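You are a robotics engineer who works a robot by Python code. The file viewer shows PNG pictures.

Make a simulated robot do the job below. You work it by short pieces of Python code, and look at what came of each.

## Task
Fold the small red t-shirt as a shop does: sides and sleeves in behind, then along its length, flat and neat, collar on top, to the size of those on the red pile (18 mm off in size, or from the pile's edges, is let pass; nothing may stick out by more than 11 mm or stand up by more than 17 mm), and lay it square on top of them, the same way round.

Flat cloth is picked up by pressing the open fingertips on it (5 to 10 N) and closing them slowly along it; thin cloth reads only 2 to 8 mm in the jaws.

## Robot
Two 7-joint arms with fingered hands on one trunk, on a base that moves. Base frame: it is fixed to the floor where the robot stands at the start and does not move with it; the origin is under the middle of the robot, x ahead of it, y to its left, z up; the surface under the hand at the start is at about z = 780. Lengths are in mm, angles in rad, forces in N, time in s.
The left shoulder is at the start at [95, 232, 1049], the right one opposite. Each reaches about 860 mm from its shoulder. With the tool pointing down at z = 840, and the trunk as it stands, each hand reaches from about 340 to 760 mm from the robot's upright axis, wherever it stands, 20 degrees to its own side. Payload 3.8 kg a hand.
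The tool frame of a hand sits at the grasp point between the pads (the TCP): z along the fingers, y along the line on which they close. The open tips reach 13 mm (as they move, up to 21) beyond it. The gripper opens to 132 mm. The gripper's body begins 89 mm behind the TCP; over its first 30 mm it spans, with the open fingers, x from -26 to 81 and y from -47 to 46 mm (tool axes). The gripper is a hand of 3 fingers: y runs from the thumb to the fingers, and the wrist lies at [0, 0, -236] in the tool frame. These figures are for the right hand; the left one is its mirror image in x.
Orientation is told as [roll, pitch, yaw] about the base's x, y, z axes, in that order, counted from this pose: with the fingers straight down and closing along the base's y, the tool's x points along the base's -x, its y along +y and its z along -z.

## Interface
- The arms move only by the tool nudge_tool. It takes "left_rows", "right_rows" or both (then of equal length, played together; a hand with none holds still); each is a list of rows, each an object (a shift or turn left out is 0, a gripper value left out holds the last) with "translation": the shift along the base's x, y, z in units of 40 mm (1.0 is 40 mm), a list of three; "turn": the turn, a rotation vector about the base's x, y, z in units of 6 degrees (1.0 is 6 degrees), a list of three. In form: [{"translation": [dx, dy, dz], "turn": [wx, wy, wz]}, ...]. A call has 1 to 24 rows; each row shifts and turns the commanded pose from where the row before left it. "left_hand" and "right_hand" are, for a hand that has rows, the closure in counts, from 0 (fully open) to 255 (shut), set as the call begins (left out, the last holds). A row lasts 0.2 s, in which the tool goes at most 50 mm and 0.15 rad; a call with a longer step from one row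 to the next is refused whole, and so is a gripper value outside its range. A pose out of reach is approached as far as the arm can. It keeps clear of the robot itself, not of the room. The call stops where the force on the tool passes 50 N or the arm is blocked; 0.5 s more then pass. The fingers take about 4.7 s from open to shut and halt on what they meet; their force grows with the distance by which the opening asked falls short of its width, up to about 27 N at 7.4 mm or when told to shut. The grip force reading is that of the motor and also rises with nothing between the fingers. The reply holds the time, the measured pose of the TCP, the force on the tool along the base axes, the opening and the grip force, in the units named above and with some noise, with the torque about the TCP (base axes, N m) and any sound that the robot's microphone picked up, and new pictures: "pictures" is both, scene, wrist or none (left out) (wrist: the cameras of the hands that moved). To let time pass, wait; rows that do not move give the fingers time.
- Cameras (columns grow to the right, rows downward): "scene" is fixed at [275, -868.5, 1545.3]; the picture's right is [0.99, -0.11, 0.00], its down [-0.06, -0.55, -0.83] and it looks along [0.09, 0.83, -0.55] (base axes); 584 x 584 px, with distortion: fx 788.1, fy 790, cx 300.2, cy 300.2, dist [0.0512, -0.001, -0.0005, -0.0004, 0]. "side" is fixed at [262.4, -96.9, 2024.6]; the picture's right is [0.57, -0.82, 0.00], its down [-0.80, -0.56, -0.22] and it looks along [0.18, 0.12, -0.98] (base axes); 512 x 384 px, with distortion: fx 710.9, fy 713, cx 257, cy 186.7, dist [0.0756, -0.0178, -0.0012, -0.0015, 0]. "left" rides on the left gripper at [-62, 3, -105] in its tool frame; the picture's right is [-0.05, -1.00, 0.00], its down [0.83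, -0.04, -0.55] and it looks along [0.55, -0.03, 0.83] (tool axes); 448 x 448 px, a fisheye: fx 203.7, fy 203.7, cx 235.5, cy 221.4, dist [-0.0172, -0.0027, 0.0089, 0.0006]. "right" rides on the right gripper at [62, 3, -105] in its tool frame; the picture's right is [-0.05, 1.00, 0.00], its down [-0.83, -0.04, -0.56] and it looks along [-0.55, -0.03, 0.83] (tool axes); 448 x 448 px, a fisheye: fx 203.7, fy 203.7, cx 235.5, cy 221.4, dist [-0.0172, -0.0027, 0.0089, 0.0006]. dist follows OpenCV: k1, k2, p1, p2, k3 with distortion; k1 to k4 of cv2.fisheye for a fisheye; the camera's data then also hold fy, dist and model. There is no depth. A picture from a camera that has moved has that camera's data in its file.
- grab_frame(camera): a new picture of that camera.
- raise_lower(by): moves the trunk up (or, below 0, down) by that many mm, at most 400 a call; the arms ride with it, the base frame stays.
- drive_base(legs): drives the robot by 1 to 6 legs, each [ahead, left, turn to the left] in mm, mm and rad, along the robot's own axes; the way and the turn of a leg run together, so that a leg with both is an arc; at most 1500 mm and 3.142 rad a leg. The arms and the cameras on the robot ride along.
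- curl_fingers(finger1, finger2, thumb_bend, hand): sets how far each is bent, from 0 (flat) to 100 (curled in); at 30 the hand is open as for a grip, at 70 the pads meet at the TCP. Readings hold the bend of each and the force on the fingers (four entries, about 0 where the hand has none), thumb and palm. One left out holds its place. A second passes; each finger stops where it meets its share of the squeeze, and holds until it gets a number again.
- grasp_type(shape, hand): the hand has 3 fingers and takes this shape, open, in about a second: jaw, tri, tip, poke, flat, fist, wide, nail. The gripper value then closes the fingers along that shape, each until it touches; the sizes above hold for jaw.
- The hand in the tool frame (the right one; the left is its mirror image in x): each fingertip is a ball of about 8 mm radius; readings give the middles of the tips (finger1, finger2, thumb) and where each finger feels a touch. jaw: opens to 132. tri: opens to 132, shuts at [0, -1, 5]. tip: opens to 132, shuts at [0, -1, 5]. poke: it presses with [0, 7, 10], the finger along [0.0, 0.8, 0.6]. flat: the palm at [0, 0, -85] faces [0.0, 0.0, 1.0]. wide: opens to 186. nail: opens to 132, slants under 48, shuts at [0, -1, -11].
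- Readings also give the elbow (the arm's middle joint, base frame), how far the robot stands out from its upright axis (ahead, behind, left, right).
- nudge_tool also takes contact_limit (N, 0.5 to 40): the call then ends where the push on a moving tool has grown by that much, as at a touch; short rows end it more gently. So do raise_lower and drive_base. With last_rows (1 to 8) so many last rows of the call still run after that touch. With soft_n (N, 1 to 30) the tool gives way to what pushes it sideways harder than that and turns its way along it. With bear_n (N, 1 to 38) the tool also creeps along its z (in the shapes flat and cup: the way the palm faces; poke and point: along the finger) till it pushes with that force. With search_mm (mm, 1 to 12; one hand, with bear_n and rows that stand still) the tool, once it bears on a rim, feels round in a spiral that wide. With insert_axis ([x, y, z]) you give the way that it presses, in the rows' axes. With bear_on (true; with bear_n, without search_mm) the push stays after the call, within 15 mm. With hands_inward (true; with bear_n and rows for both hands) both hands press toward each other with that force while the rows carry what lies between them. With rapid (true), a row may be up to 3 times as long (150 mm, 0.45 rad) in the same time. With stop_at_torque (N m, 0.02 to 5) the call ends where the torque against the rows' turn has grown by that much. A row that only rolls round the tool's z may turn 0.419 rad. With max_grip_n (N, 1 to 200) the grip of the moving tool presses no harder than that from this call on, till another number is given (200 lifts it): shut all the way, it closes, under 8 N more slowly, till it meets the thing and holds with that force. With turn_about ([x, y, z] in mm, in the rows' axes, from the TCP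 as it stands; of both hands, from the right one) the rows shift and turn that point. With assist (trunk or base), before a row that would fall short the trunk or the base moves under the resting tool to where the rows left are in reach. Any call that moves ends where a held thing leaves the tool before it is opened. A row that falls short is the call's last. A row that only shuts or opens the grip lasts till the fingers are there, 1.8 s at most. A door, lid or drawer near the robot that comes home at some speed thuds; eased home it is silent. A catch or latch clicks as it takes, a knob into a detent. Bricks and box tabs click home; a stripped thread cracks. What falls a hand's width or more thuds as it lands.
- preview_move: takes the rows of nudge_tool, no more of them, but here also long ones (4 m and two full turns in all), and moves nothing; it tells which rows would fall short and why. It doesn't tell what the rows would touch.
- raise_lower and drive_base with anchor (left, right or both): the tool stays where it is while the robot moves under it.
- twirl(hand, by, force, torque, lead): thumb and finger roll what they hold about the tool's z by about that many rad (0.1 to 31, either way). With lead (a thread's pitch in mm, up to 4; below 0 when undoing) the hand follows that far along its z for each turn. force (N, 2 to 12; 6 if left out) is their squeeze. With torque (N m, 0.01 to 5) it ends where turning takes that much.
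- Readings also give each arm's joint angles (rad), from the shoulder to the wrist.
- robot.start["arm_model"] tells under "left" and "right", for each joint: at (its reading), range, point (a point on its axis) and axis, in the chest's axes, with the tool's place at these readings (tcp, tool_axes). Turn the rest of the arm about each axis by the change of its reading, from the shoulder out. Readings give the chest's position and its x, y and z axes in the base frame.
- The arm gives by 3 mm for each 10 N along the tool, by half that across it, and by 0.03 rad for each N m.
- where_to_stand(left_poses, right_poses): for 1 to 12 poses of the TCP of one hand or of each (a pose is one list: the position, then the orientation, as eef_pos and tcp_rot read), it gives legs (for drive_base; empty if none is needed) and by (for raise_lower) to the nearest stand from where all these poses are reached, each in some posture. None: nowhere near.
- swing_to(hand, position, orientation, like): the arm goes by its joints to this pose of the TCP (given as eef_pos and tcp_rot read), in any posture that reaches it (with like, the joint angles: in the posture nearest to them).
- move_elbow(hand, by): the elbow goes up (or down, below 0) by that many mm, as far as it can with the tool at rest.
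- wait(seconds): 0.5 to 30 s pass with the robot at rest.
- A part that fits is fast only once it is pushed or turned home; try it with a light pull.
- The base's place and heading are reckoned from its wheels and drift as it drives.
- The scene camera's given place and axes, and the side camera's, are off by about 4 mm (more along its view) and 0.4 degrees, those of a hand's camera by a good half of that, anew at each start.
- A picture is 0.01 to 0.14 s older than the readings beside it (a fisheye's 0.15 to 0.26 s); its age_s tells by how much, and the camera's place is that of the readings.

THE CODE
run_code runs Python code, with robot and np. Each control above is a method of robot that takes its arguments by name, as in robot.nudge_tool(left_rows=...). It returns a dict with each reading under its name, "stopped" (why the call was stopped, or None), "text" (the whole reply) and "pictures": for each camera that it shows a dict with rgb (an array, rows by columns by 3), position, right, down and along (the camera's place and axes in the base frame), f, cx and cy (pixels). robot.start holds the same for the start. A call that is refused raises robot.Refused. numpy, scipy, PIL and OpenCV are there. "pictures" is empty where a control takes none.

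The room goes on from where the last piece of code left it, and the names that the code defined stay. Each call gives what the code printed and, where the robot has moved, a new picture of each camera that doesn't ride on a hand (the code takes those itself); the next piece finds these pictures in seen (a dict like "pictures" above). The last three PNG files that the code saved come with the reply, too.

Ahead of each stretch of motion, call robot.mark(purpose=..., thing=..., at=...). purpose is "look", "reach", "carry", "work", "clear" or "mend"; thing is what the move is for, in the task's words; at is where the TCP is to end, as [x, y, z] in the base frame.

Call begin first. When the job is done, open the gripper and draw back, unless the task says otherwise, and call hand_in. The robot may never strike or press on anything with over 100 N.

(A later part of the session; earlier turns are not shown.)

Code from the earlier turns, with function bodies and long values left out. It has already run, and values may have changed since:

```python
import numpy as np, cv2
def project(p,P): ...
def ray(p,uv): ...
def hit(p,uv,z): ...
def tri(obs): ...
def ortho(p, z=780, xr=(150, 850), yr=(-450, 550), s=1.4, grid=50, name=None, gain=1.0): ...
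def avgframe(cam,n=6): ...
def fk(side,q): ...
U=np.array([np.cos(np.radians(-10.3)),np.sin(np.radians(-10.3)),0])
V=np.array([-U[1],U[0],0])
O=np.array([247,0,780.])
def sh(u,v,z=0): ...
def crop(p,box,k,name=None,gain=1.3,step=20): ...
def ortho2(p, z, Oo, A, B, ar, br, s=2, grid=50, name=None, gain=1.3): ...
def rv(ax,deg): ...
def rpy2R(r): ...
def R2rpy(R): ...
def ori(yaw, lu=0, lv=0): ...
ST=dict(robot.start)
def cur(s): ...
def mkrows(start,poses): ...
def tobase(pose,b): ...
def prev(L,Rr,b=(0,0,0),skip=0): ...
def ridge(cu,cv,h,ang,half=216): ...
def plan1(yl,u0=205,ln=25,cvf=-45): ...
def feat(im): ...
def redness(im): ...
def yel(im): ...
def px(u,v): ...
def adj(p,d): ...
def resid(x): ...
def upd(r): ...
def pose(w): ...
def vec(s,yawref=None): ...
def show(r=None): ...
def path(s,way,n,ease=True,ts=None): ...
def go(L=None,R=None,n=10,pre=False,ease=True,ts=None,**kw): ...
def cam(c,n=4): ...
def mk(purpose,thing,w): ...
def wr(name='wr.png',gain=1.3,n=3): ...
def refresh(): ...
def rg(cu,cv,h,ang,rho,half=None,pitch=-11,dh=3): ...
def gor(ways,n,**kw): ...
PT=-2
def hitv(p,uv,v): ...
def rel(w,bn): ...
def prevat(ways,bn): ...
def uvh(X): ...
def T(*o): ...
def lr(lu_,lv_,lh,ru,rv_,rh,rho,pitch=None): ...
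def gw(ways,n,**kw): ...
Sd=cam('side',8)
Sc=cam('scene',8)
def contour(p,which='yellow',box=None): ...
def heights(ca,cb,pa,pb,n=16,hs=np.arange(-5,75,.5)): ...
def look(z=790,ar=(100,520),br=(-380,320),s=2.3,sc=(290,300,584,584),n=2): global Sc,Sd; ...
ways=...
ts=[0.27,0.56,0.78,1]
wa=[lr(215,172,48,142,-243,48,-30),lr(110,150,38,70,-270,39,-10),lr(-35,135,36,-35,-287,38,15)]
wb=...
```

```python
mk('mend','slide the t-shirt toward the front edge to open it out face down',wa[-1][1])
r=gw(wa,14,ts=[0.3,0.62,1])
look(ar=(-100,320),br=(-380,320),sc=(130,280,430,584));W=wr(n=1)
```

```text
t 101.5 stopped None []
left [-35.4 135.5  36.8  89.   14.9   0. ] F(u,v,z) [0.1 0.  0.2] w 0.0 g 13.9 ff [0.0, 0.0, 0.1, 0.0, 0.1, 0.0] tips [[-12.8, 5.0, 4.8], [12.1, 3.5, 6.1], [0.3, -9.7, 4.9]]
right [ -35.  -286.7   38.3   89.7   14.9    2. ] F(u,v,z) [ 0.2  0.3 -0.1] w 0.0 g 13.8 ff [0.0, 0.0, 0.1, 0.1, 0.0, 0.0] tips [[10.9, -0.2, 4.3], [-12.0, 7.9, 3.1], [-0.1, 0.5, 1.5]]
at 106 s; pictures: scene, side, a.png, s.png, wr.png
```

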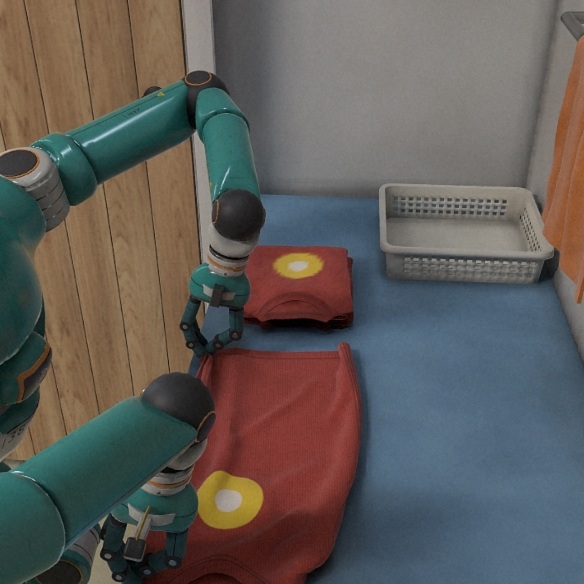

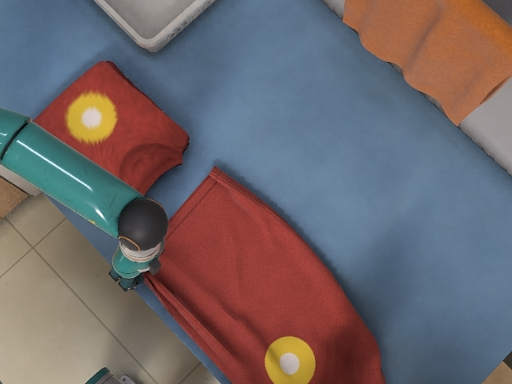

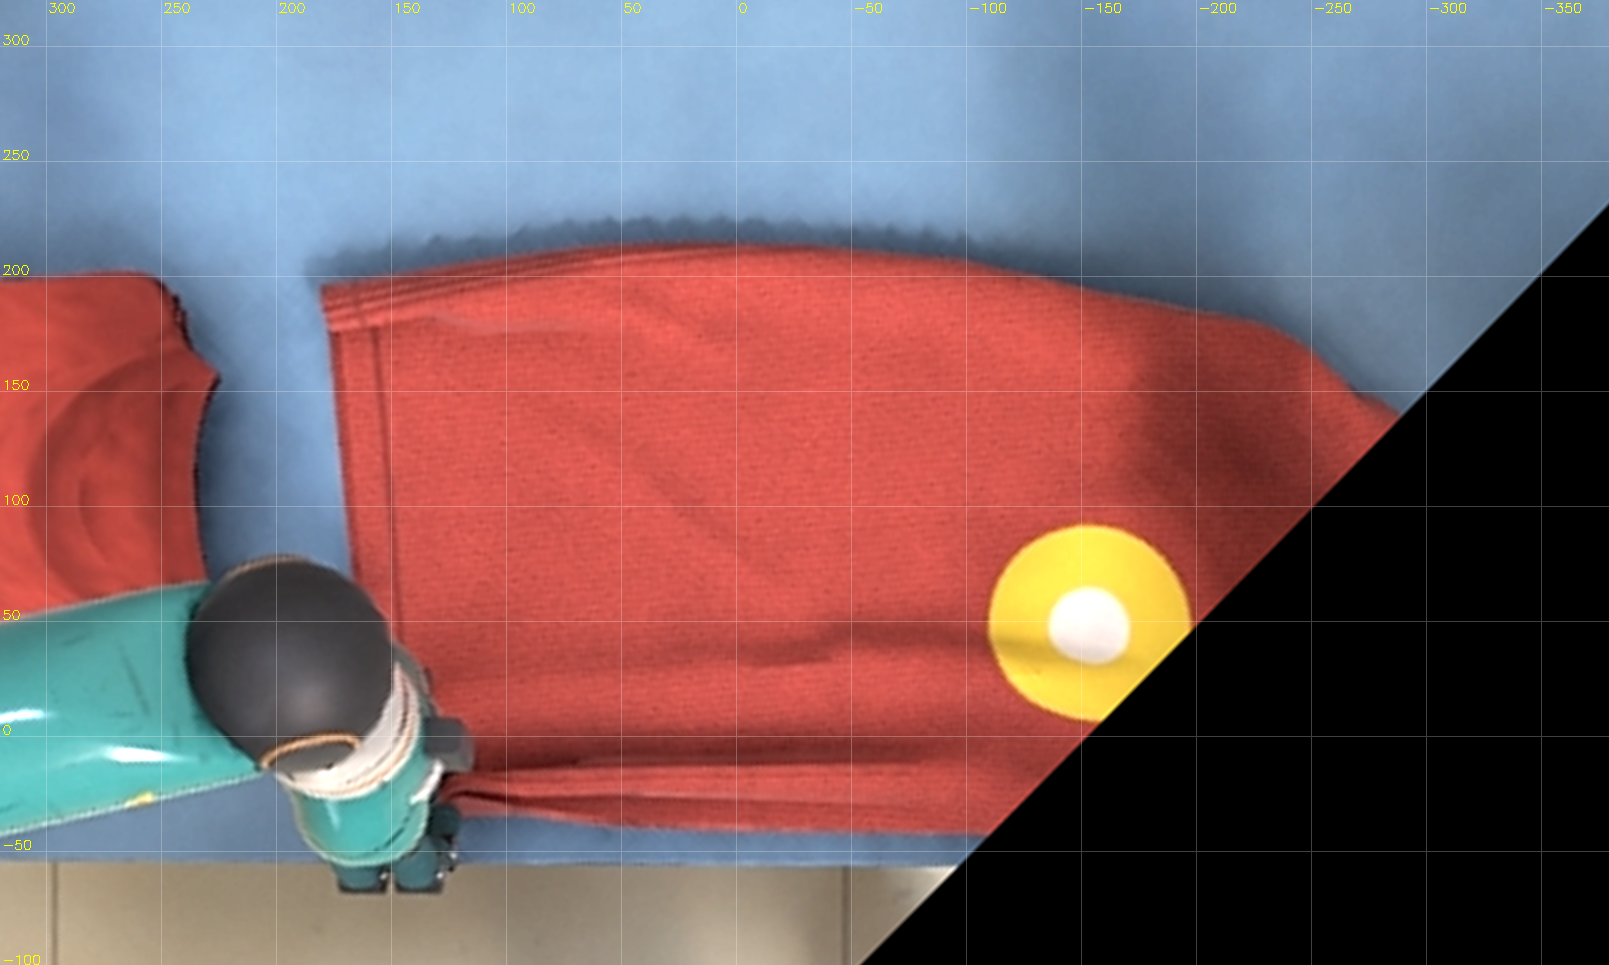

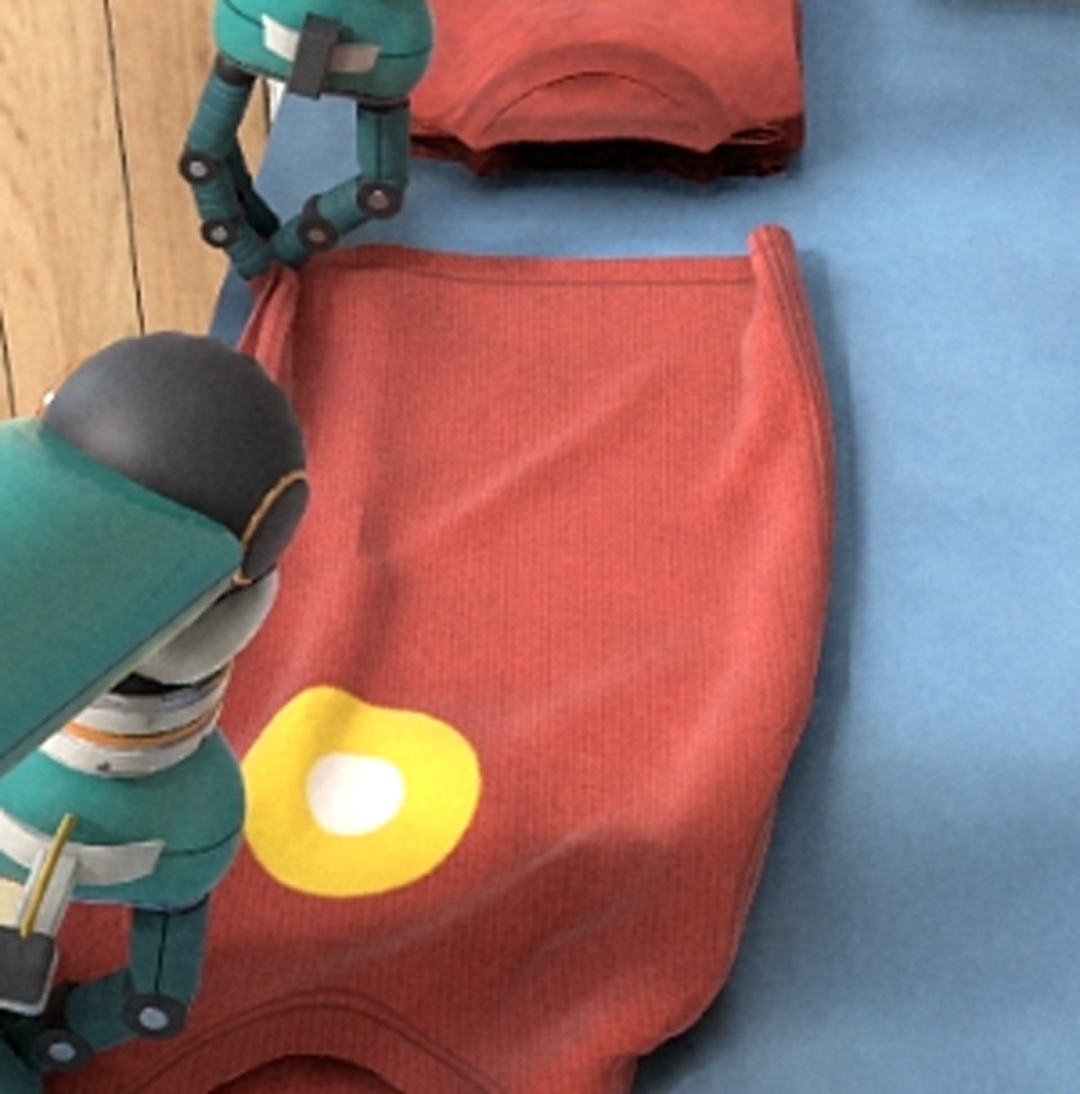

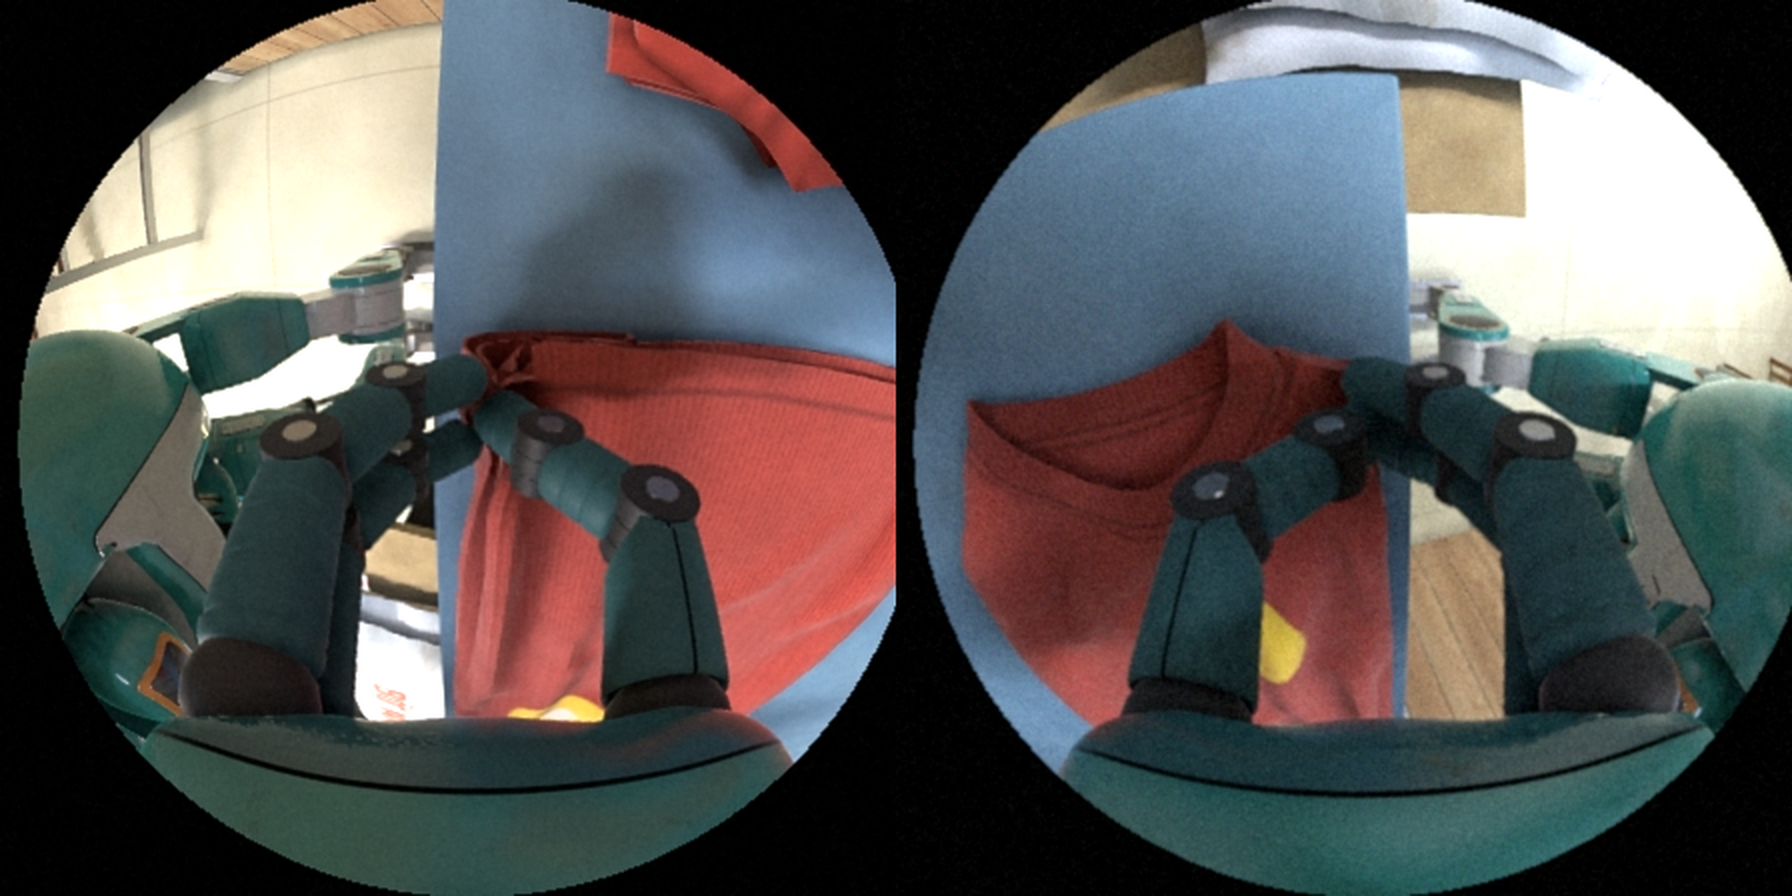

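```python
def wts(ways):
    r=robot.where_to_stand(left_poses=[[float(x) for x in list(pose(w[0])[0])+list(R2rpy(pose(w[0])[1]))] for w in ways],right_poses=[[float(x) for x in list(pose(w[1])[0])+list(R2rpy(pose(w[1])[1]))] for w in ways]);print(r['text'].replace('\n',' '))
def st(u,h,rho): return lr(u,135,h,u,-287,h+2,rho)
for rho in (15,0,-20):
    print(rho);gw([st(-50,200,rho/2+8),st(-95,385,rho)],12,pre=True);wts([st(-95,385,rho)])
for b in (120,160):
    bn=(-143.9-b*0.984,23+b*0.179,-0.175)
    prevat([st(-35-b,37,15),st(-130,200,0),st(-105,390,-25),st(-95,120,-10),st(-40,50,-10),st(200,36,-5)],bn)
Wl=cam('left',2);Wr=cam('right',2)
print('knee',T((Wl,(184,135)),(Wr,(290,165))))
```

```text
15
left_rows max step 37.7351621326232 0.15589893564007692
right_rows max step 37.709707282664915 0.17009617380162267
left hand would fall short: row 12 (row 12: joint 1, 6 at its end (1 is at the shoulder); short by 6.0 mm and 0.0 rad; another posture of the arm reaches the last pose; with assist the robot looks for a place from which the rows are in reach)
right hand would fall short: row 10, 11, 12 (row 10: joint 1, 6 at its end (1 is at the shoulder); short by 15.0 mm and 0.0 rad; the last pose is in reach with the trunk moved by 50.0 mm; with assist the robot looks for a place from which the rows are in reach)
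left fingertips at the last pose, as now bent (base frame): [[175.0, 163.0, 1161.0], [171.0, 139.0, 1160.0], [186.0, 148.0, 1158.0]]
right fingertips at the last pose, as now bent (base frame): [[100.0, -278.0, 1163.0], [97.0, -253.0, 1164.0], [101.0, -265.0, 1165.0]]
legs: [] by: 100.0
0
left_rows max step 37.7351621326232 1.577621223142975
right_rows max step 37.709707282664915 1.5775257147036856
right hand would fall short: row 11, 12 (row 11: joint 1, 6 at its end (1 is at the shoulder); short by 28.0 mm and 0.017 rad; another posture of the arm reaches the last pose; with assist the robot looks for a place from which the rows are in reach)
left fingertips at the last pose, as now bent (base frame): [[176.0, 162.0, 1160.0], [172.0, 139.0, 1159.0], [187.0, 148.0, 1161.0]]
right fingertips at the last pose, as now bent (base frame): [[101.0, -278.0, 1163.0], [98.0, -253.0, 1162.0], [101.0, -265.0, 1165.0]]
legs: [] by: 0.0
-20
left_rows max step 37.7351621326232 3.4992471978831707
right_rows max step 37.709707282664915 3.499055587343613
right hand would fall short: row 12 (row 12: joint 1, 6 at its end (1 is at the shoulder); short by 18.0 mm and 0.017 rad; another posture of the arm reaches the last pose; with assist the robot looks for a place from which the rows are in reach)
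left fingertips at the last pose, as now bent (base frame): [[178.0, 162.0, 1158.0], [174.0, 138.0, 1158.0], [188.0, 148.0, 1164.0]]
right fingertips at the last pose, as now bent (base frame): [[102.0, -278.0, 1164.0], [99.0, -253.0, 1160.0], [102.0, -266.0, 1165.0]]
legs: [] by: 0.0
(-261.98, 44.480000000000004, -0.175) ['every row is in reach']
(-301.34000000000003, 51.64, -0.175) ['left hand would fall short: row 6 (row 6: the arm is stretched; short by 11.0 mm and 0.0 rad; the last pose is in reach with the trunk moved by -100.0 mm; with assist the robot looks for a place from which the rows are i', 'right hand would fall short: row 6 (row 6: the arm is stretched; short by 5.0 mm and 0.0 rad; the last pose is in reach with the trunk moved by -50.0 mm; with assist the robot looks for a place from which the rows are in']
knee (array([-605.1,    3.3, -924. ]), array([7.7, 7.7]))
at 106 s; pictures: scene, side
```

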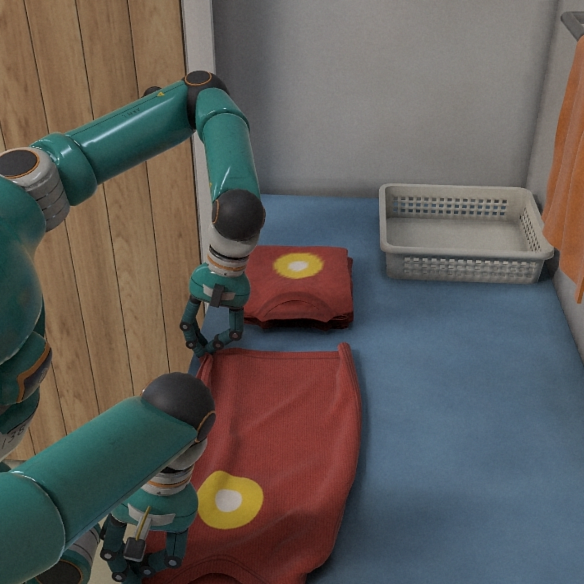

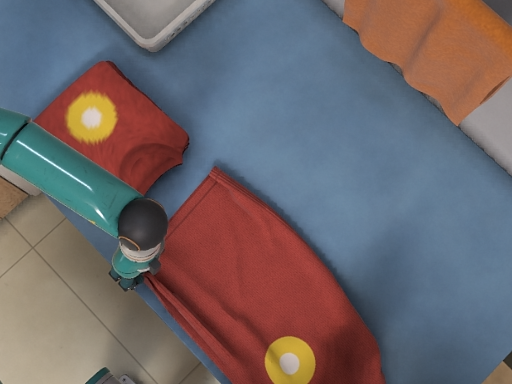

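```python
w1=[st(-30,190,10),st(-100,348,6),st(-115,250,6),st(-115,140,6)]
gw(w1,20,pre=True,ts=[0.27,0.55,0.77,1])
```

```text
left_rows max step 43.67406808790223 1.0373379461419368
right_rows max step 43.674122058309905 1.028126044433189
left hand would fall short: row 20 (row 20: joint 4, 6 at its end (1 is at the shoulder); short by 12.0 mm and 0.0 rad; another posture of the arm reaches the last pose; with assist the robot looks for a place from which the rows are in reach)
right hand would fall short: row 11, 20 (row 11: joint 1, 6 at its end (1 is at the shoulder); short by 15.0 mm and 0.0 rad; another posture of the arm reaches the last pose; with assist the robot looks for a place from which the rows are in reach)
left fingertips at the last pose, as now bent (base frame): [[155.0, 167.0, 915.0], [151.0, 143.0, 914.0], [166.0, 153.0, 915.0]]
right fingertips at the last pose, as now bent (base frame): [[80.0, -274.0, 918.0], [76.0, -249.0, 918.0], [80.0, -262.0, 920.0]]
at 106 s; pictures: scene, side
```

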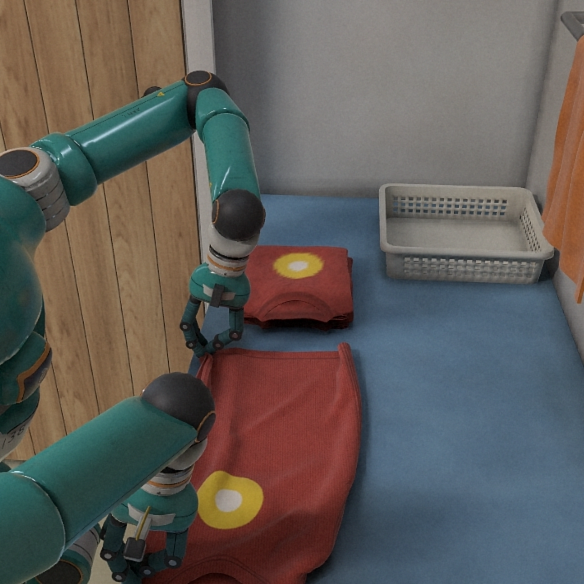

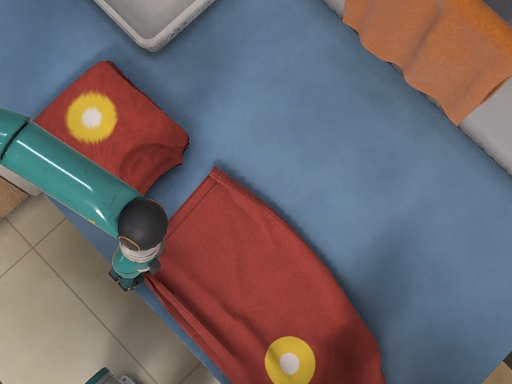

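```python
import inspect
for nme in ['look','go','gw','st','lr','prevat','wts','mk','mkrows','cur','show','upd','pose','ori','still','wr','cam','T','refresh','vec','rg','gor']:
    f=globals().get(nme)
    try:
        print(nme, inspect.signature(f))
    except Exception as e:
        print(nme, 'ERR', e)
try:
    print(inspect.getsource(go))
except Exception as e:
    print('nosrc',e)
print(cur('left'),cur('right'))
look()
```

```text
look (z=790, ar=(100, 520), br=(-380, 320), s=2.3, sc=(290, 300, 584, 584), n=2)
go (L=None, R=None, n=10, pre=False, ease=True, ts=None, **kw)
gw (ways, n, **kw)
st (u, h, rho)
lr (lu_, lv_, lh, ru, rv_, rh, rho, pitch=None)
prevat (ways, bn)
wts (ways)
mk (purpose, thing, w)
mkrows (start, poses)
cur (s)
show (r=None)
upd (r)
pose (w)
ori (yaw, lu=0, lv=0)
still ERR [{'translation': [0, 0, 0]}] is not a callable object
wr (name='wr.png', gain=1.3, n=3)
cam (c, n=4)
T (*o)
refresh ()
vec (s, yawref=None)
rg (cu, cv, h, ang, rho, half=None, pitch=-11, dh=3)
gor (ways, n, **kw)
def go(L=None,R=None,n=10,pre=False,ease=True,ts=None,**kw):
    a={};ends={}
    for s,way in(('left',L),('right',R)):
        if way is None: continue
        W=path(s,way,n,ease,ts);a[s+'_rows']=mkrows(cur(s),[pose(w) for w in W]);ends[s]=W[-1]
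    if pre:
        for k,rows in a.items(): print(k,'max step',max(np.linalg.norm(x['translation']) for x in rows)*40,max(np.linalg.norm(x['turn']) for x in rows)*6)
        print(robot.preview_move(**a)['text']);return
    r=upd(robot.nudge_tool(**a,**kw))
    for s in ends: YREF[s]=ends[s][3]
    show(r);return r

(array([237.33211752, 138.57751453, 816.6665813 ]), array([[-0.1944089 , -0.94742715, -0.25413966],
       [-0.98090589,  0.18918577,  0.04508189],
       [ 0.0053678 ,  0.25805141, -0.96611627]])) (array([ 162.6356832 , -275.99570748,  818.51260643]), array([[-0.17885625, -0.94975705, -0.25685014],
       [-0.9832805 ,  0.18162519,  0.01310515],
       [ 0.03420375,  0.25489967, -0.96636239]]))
at 106 s; pictures: a.png, s.png
```

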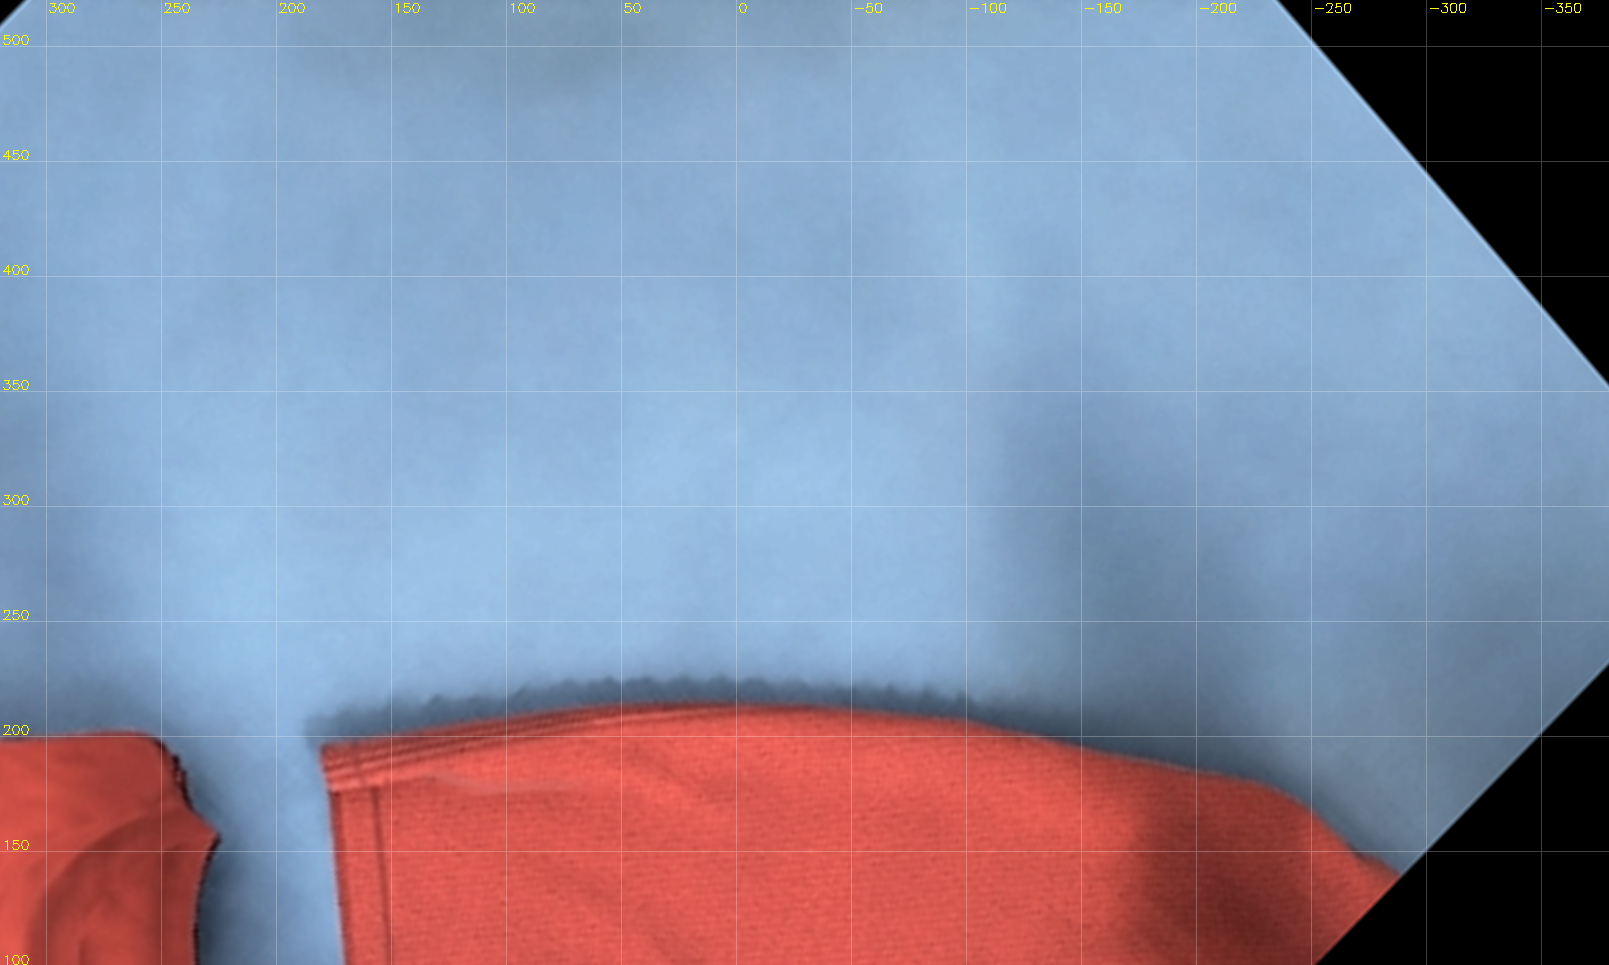

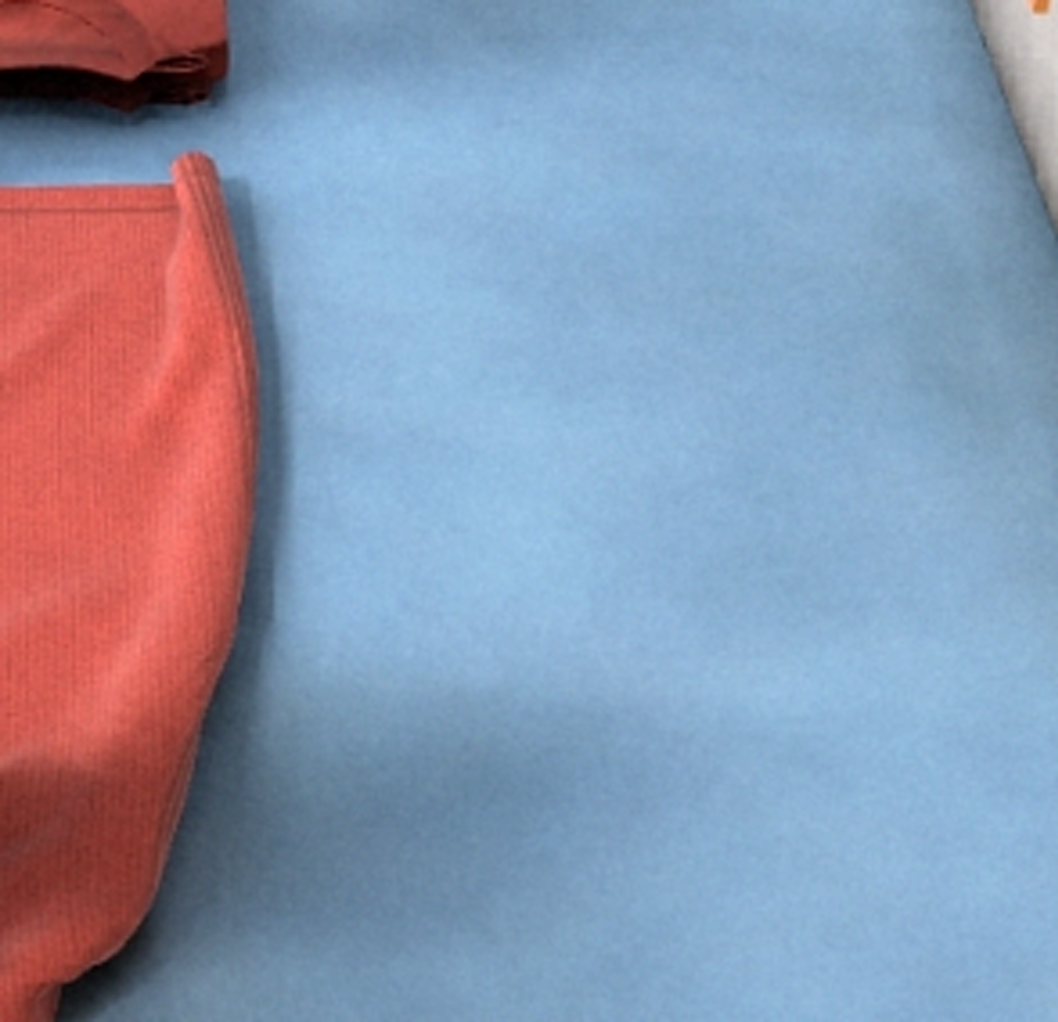

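```python
from PIL import Image
Image.fromarray(np.clip(Sc['rgb'],0,255).astype(np.uint8)).resize((1168,1168),Image.BICUBIC).save('s.png')
Image.fromarray(np.clip(Sd['rgb'],0,255).astype(np.uint8)).resize((1024,768),Image.BICUBIC).save('a.png')
wr()
```

```text
at 106 s; pictures: s.png, a.png, wr.png
```

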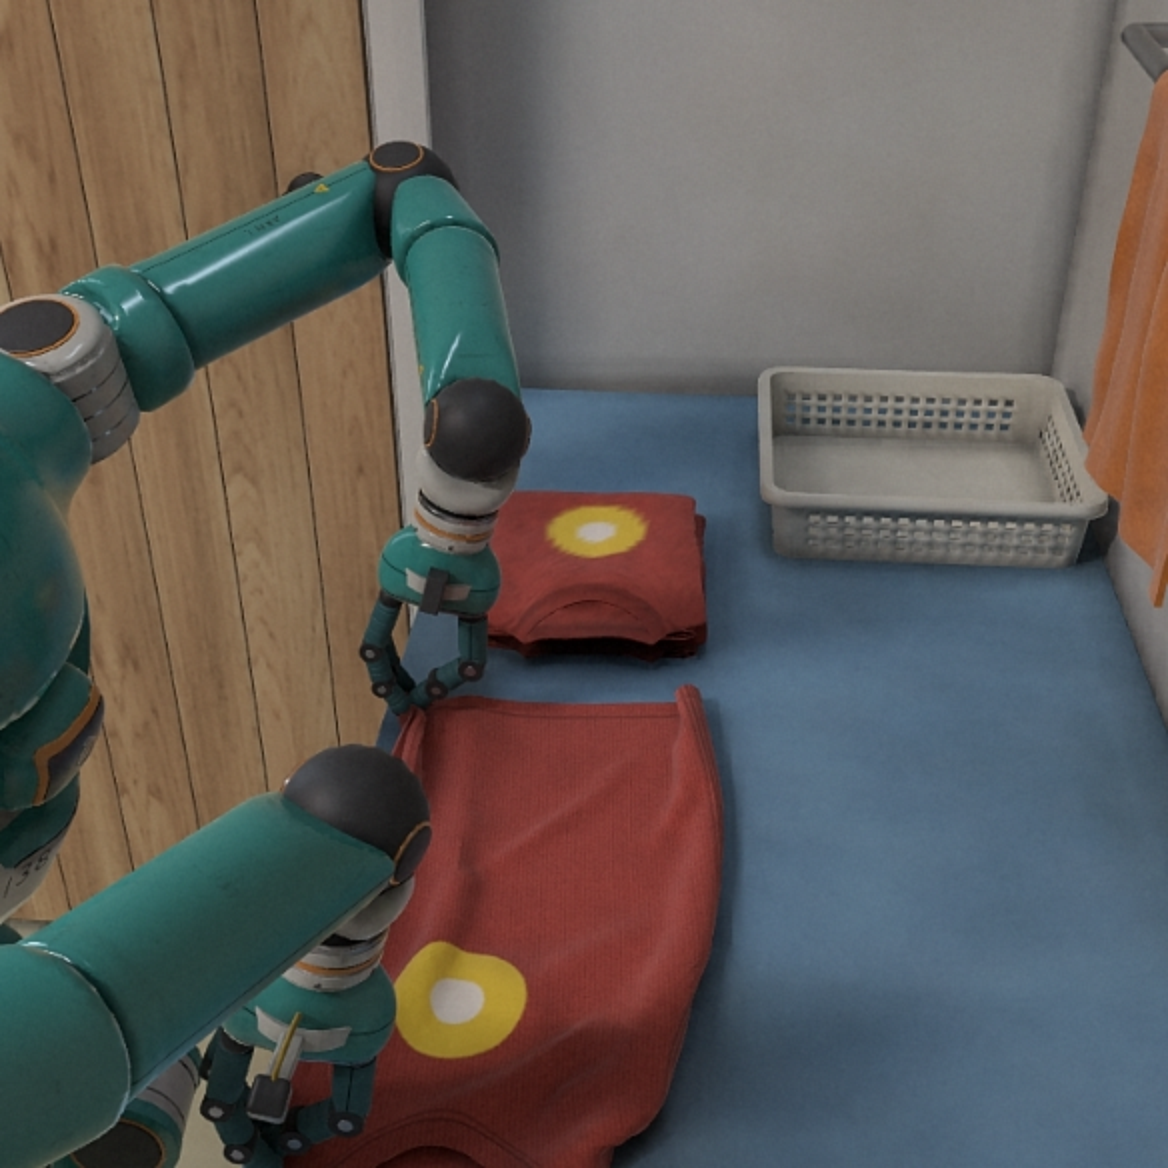

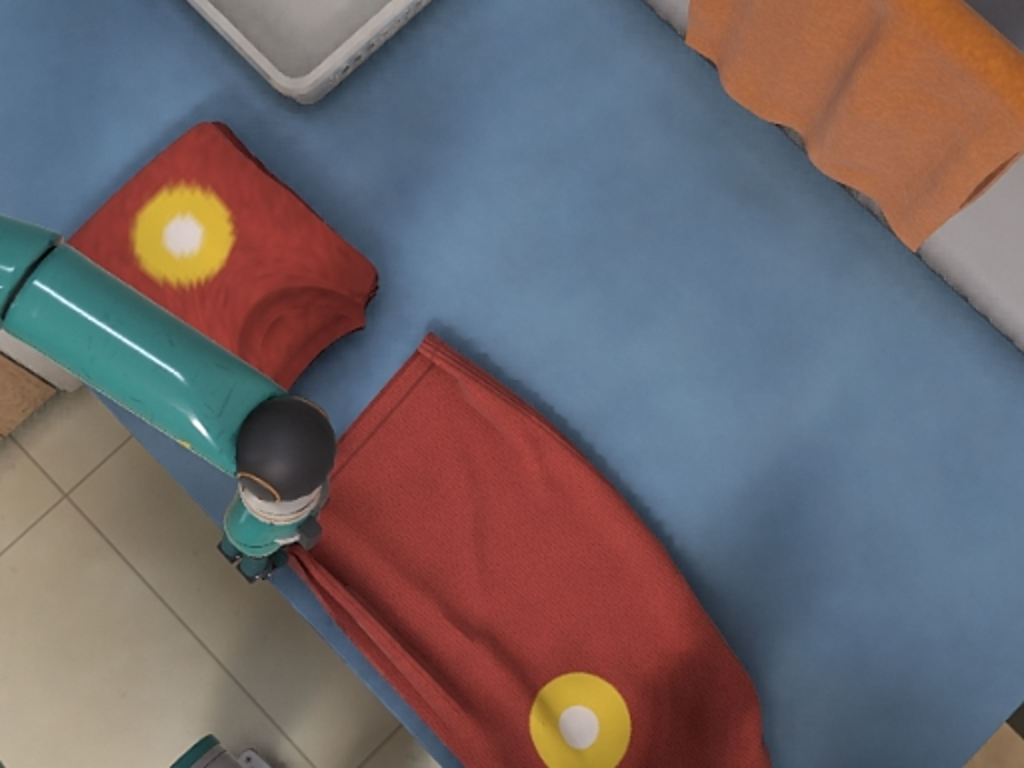

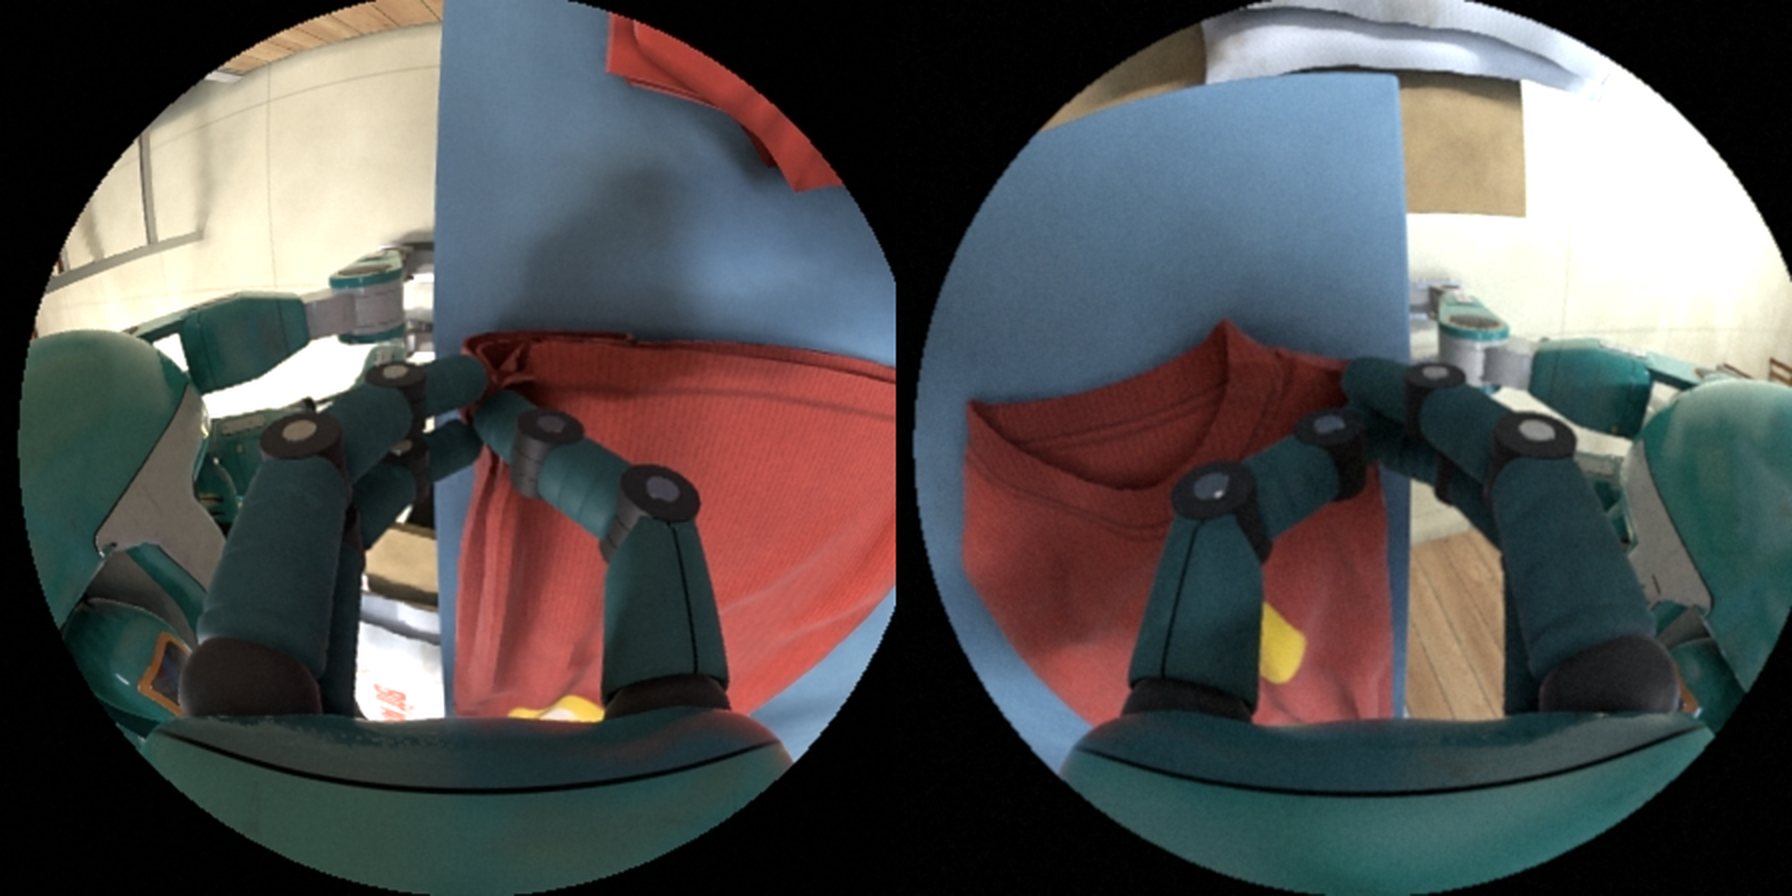

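```python
def pv(ways):
    refresh()
    r=robot.preview_move(left_rows=mkrows(cur('left'),[pose(w[0]) for w in ways]),right_rows=mkrows(cur('right'),[pose(w[1]) for w in ways]))
    print([l[:260] for l in r['text'].split('\n') if 'fingertips' not in l])
print(PT, st(0,0,0))
for w1 in ([st(-40,190,12),st(-95,320,12),st(-105,250,16),st(-100,175,18),st(-60,130,16),st(0,85,12),st(150,40,4),st(350,25,-9)],
           [st(-40,190,12),st(-100,300,15),st(-115,240,22),st(-110,160,25),st(-60,120,18),st(0,85,12),st(150,40,4),st(350,25,-9)],
           [st(-40,190,10),st(-95,330,6),st(-110,250,12),st(-105,190,15),st(-60,130,16),st(0,85,12),st(150,40,4),st(350,25,-9)]):
    pv(w1)
print({k:ST[k] for k in ST if 'joint' in k or 'elbow' in k or 'chest' in k})
```

```text
-2 ((0, 135, 0, np.float64(89.0), np.float64(-0.0), np.float64(0.0)), (0, -287, 2, np.float64(90.0), np.float64(-1.2246467991473532e-16), np.float64(2.0)))
['every row is in reach']
['every row is in reach']
['every row is in reach']
{'left_joint angles': [2.115, 1.344, -1.552, 2.246, -1.21, 1.408, 1.272], 'left_elbow': [252.2, 418.0, 1109.1], 'right_joint angles': [2.108, 1.52, -1.587, 2.272, -1.229, 1.461, 1.161], 'right_elbow': [45.1, -509.7, 1113.9], 'chest position': [-94.5, 14.5, 1035.0], 'chest axes': [[0.8513, -0.1493, -0.503], [0.1728, 0.985, 0.0001], [0.4954, -0.087, 0.8643]], "left joints allow a turn about the tool's z of": [4.363, -1.745], "right joints allow a turn about the tool's z of": [1.92, -4.189]}
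at 106 s; pictures: scene, side
```

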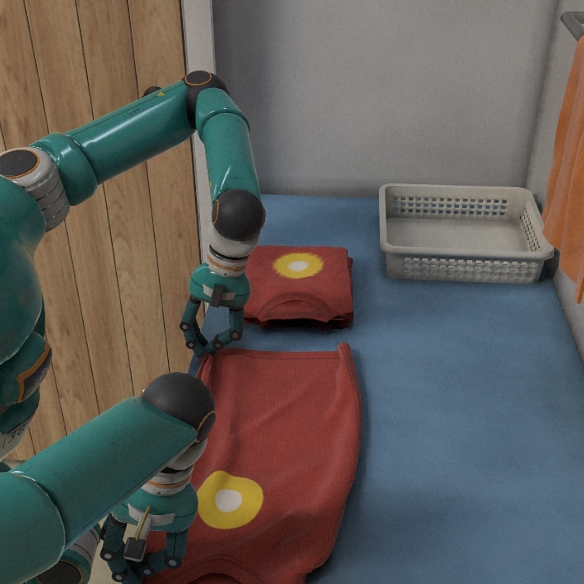

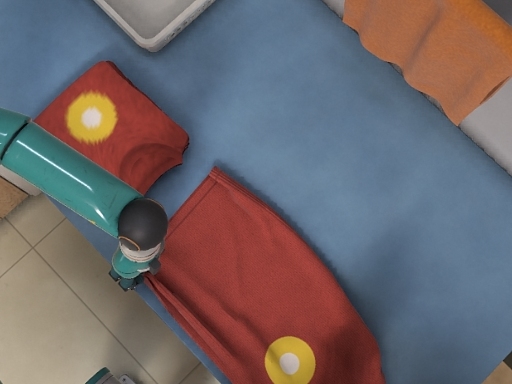

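```python
mk('mend','small red t-shirt: lift so the rolled side hangs free',st(-95,330,6)[0])
r=gw([st(-38,180,11),st(-95,330,6)],16)
def raw():
    global Sd,Sc
    Sd=cam('side',2);Sc=cam('scene',2)
    Image.fromarray(np.clip(Sc['rgb']*1.5,0,255).astype(np.uint8)).resize((1168,1168),Image.BICUBIC).save('s.png')
    Image.fromarray(np.clip(Sd['rgb']*1.3,0,255).astype(np.uint8)).resize((1024,768),Image.BICUBIC).save('a.png')
raw();P=wr()
```

```text
t 109.4 stopped None []
left [-95.7 135.3 330.3  88.9   6.   -0. ] F(u,v,z) [ 0.1 -0.4 -0.4] w 0.0 g 14.1 ff [0.0, 0.1, 0.1, 0.1, 0.0, 0.0] tips [[-12.8, 5.0, 4.8], [12.1, 3.5, 6.1], [0.3, -9.7, 4.9]]
right [ -96.3 -287.4  331.8   90.2    6.     2.2] F(u,v,z) [ 0.2  0.2 -0.5] w 0.0 g 13.9 ff [0.0, 0.0, 0.1, 0.0, 0.1, 0.1] tips [[10.9, -0.2, 4.3], [-12.0, 7.9, 3.1], [-0.1, 0.5, 1.5]]
at 111 s; pictures: scene, side, s.png, a.png, wr.png
```

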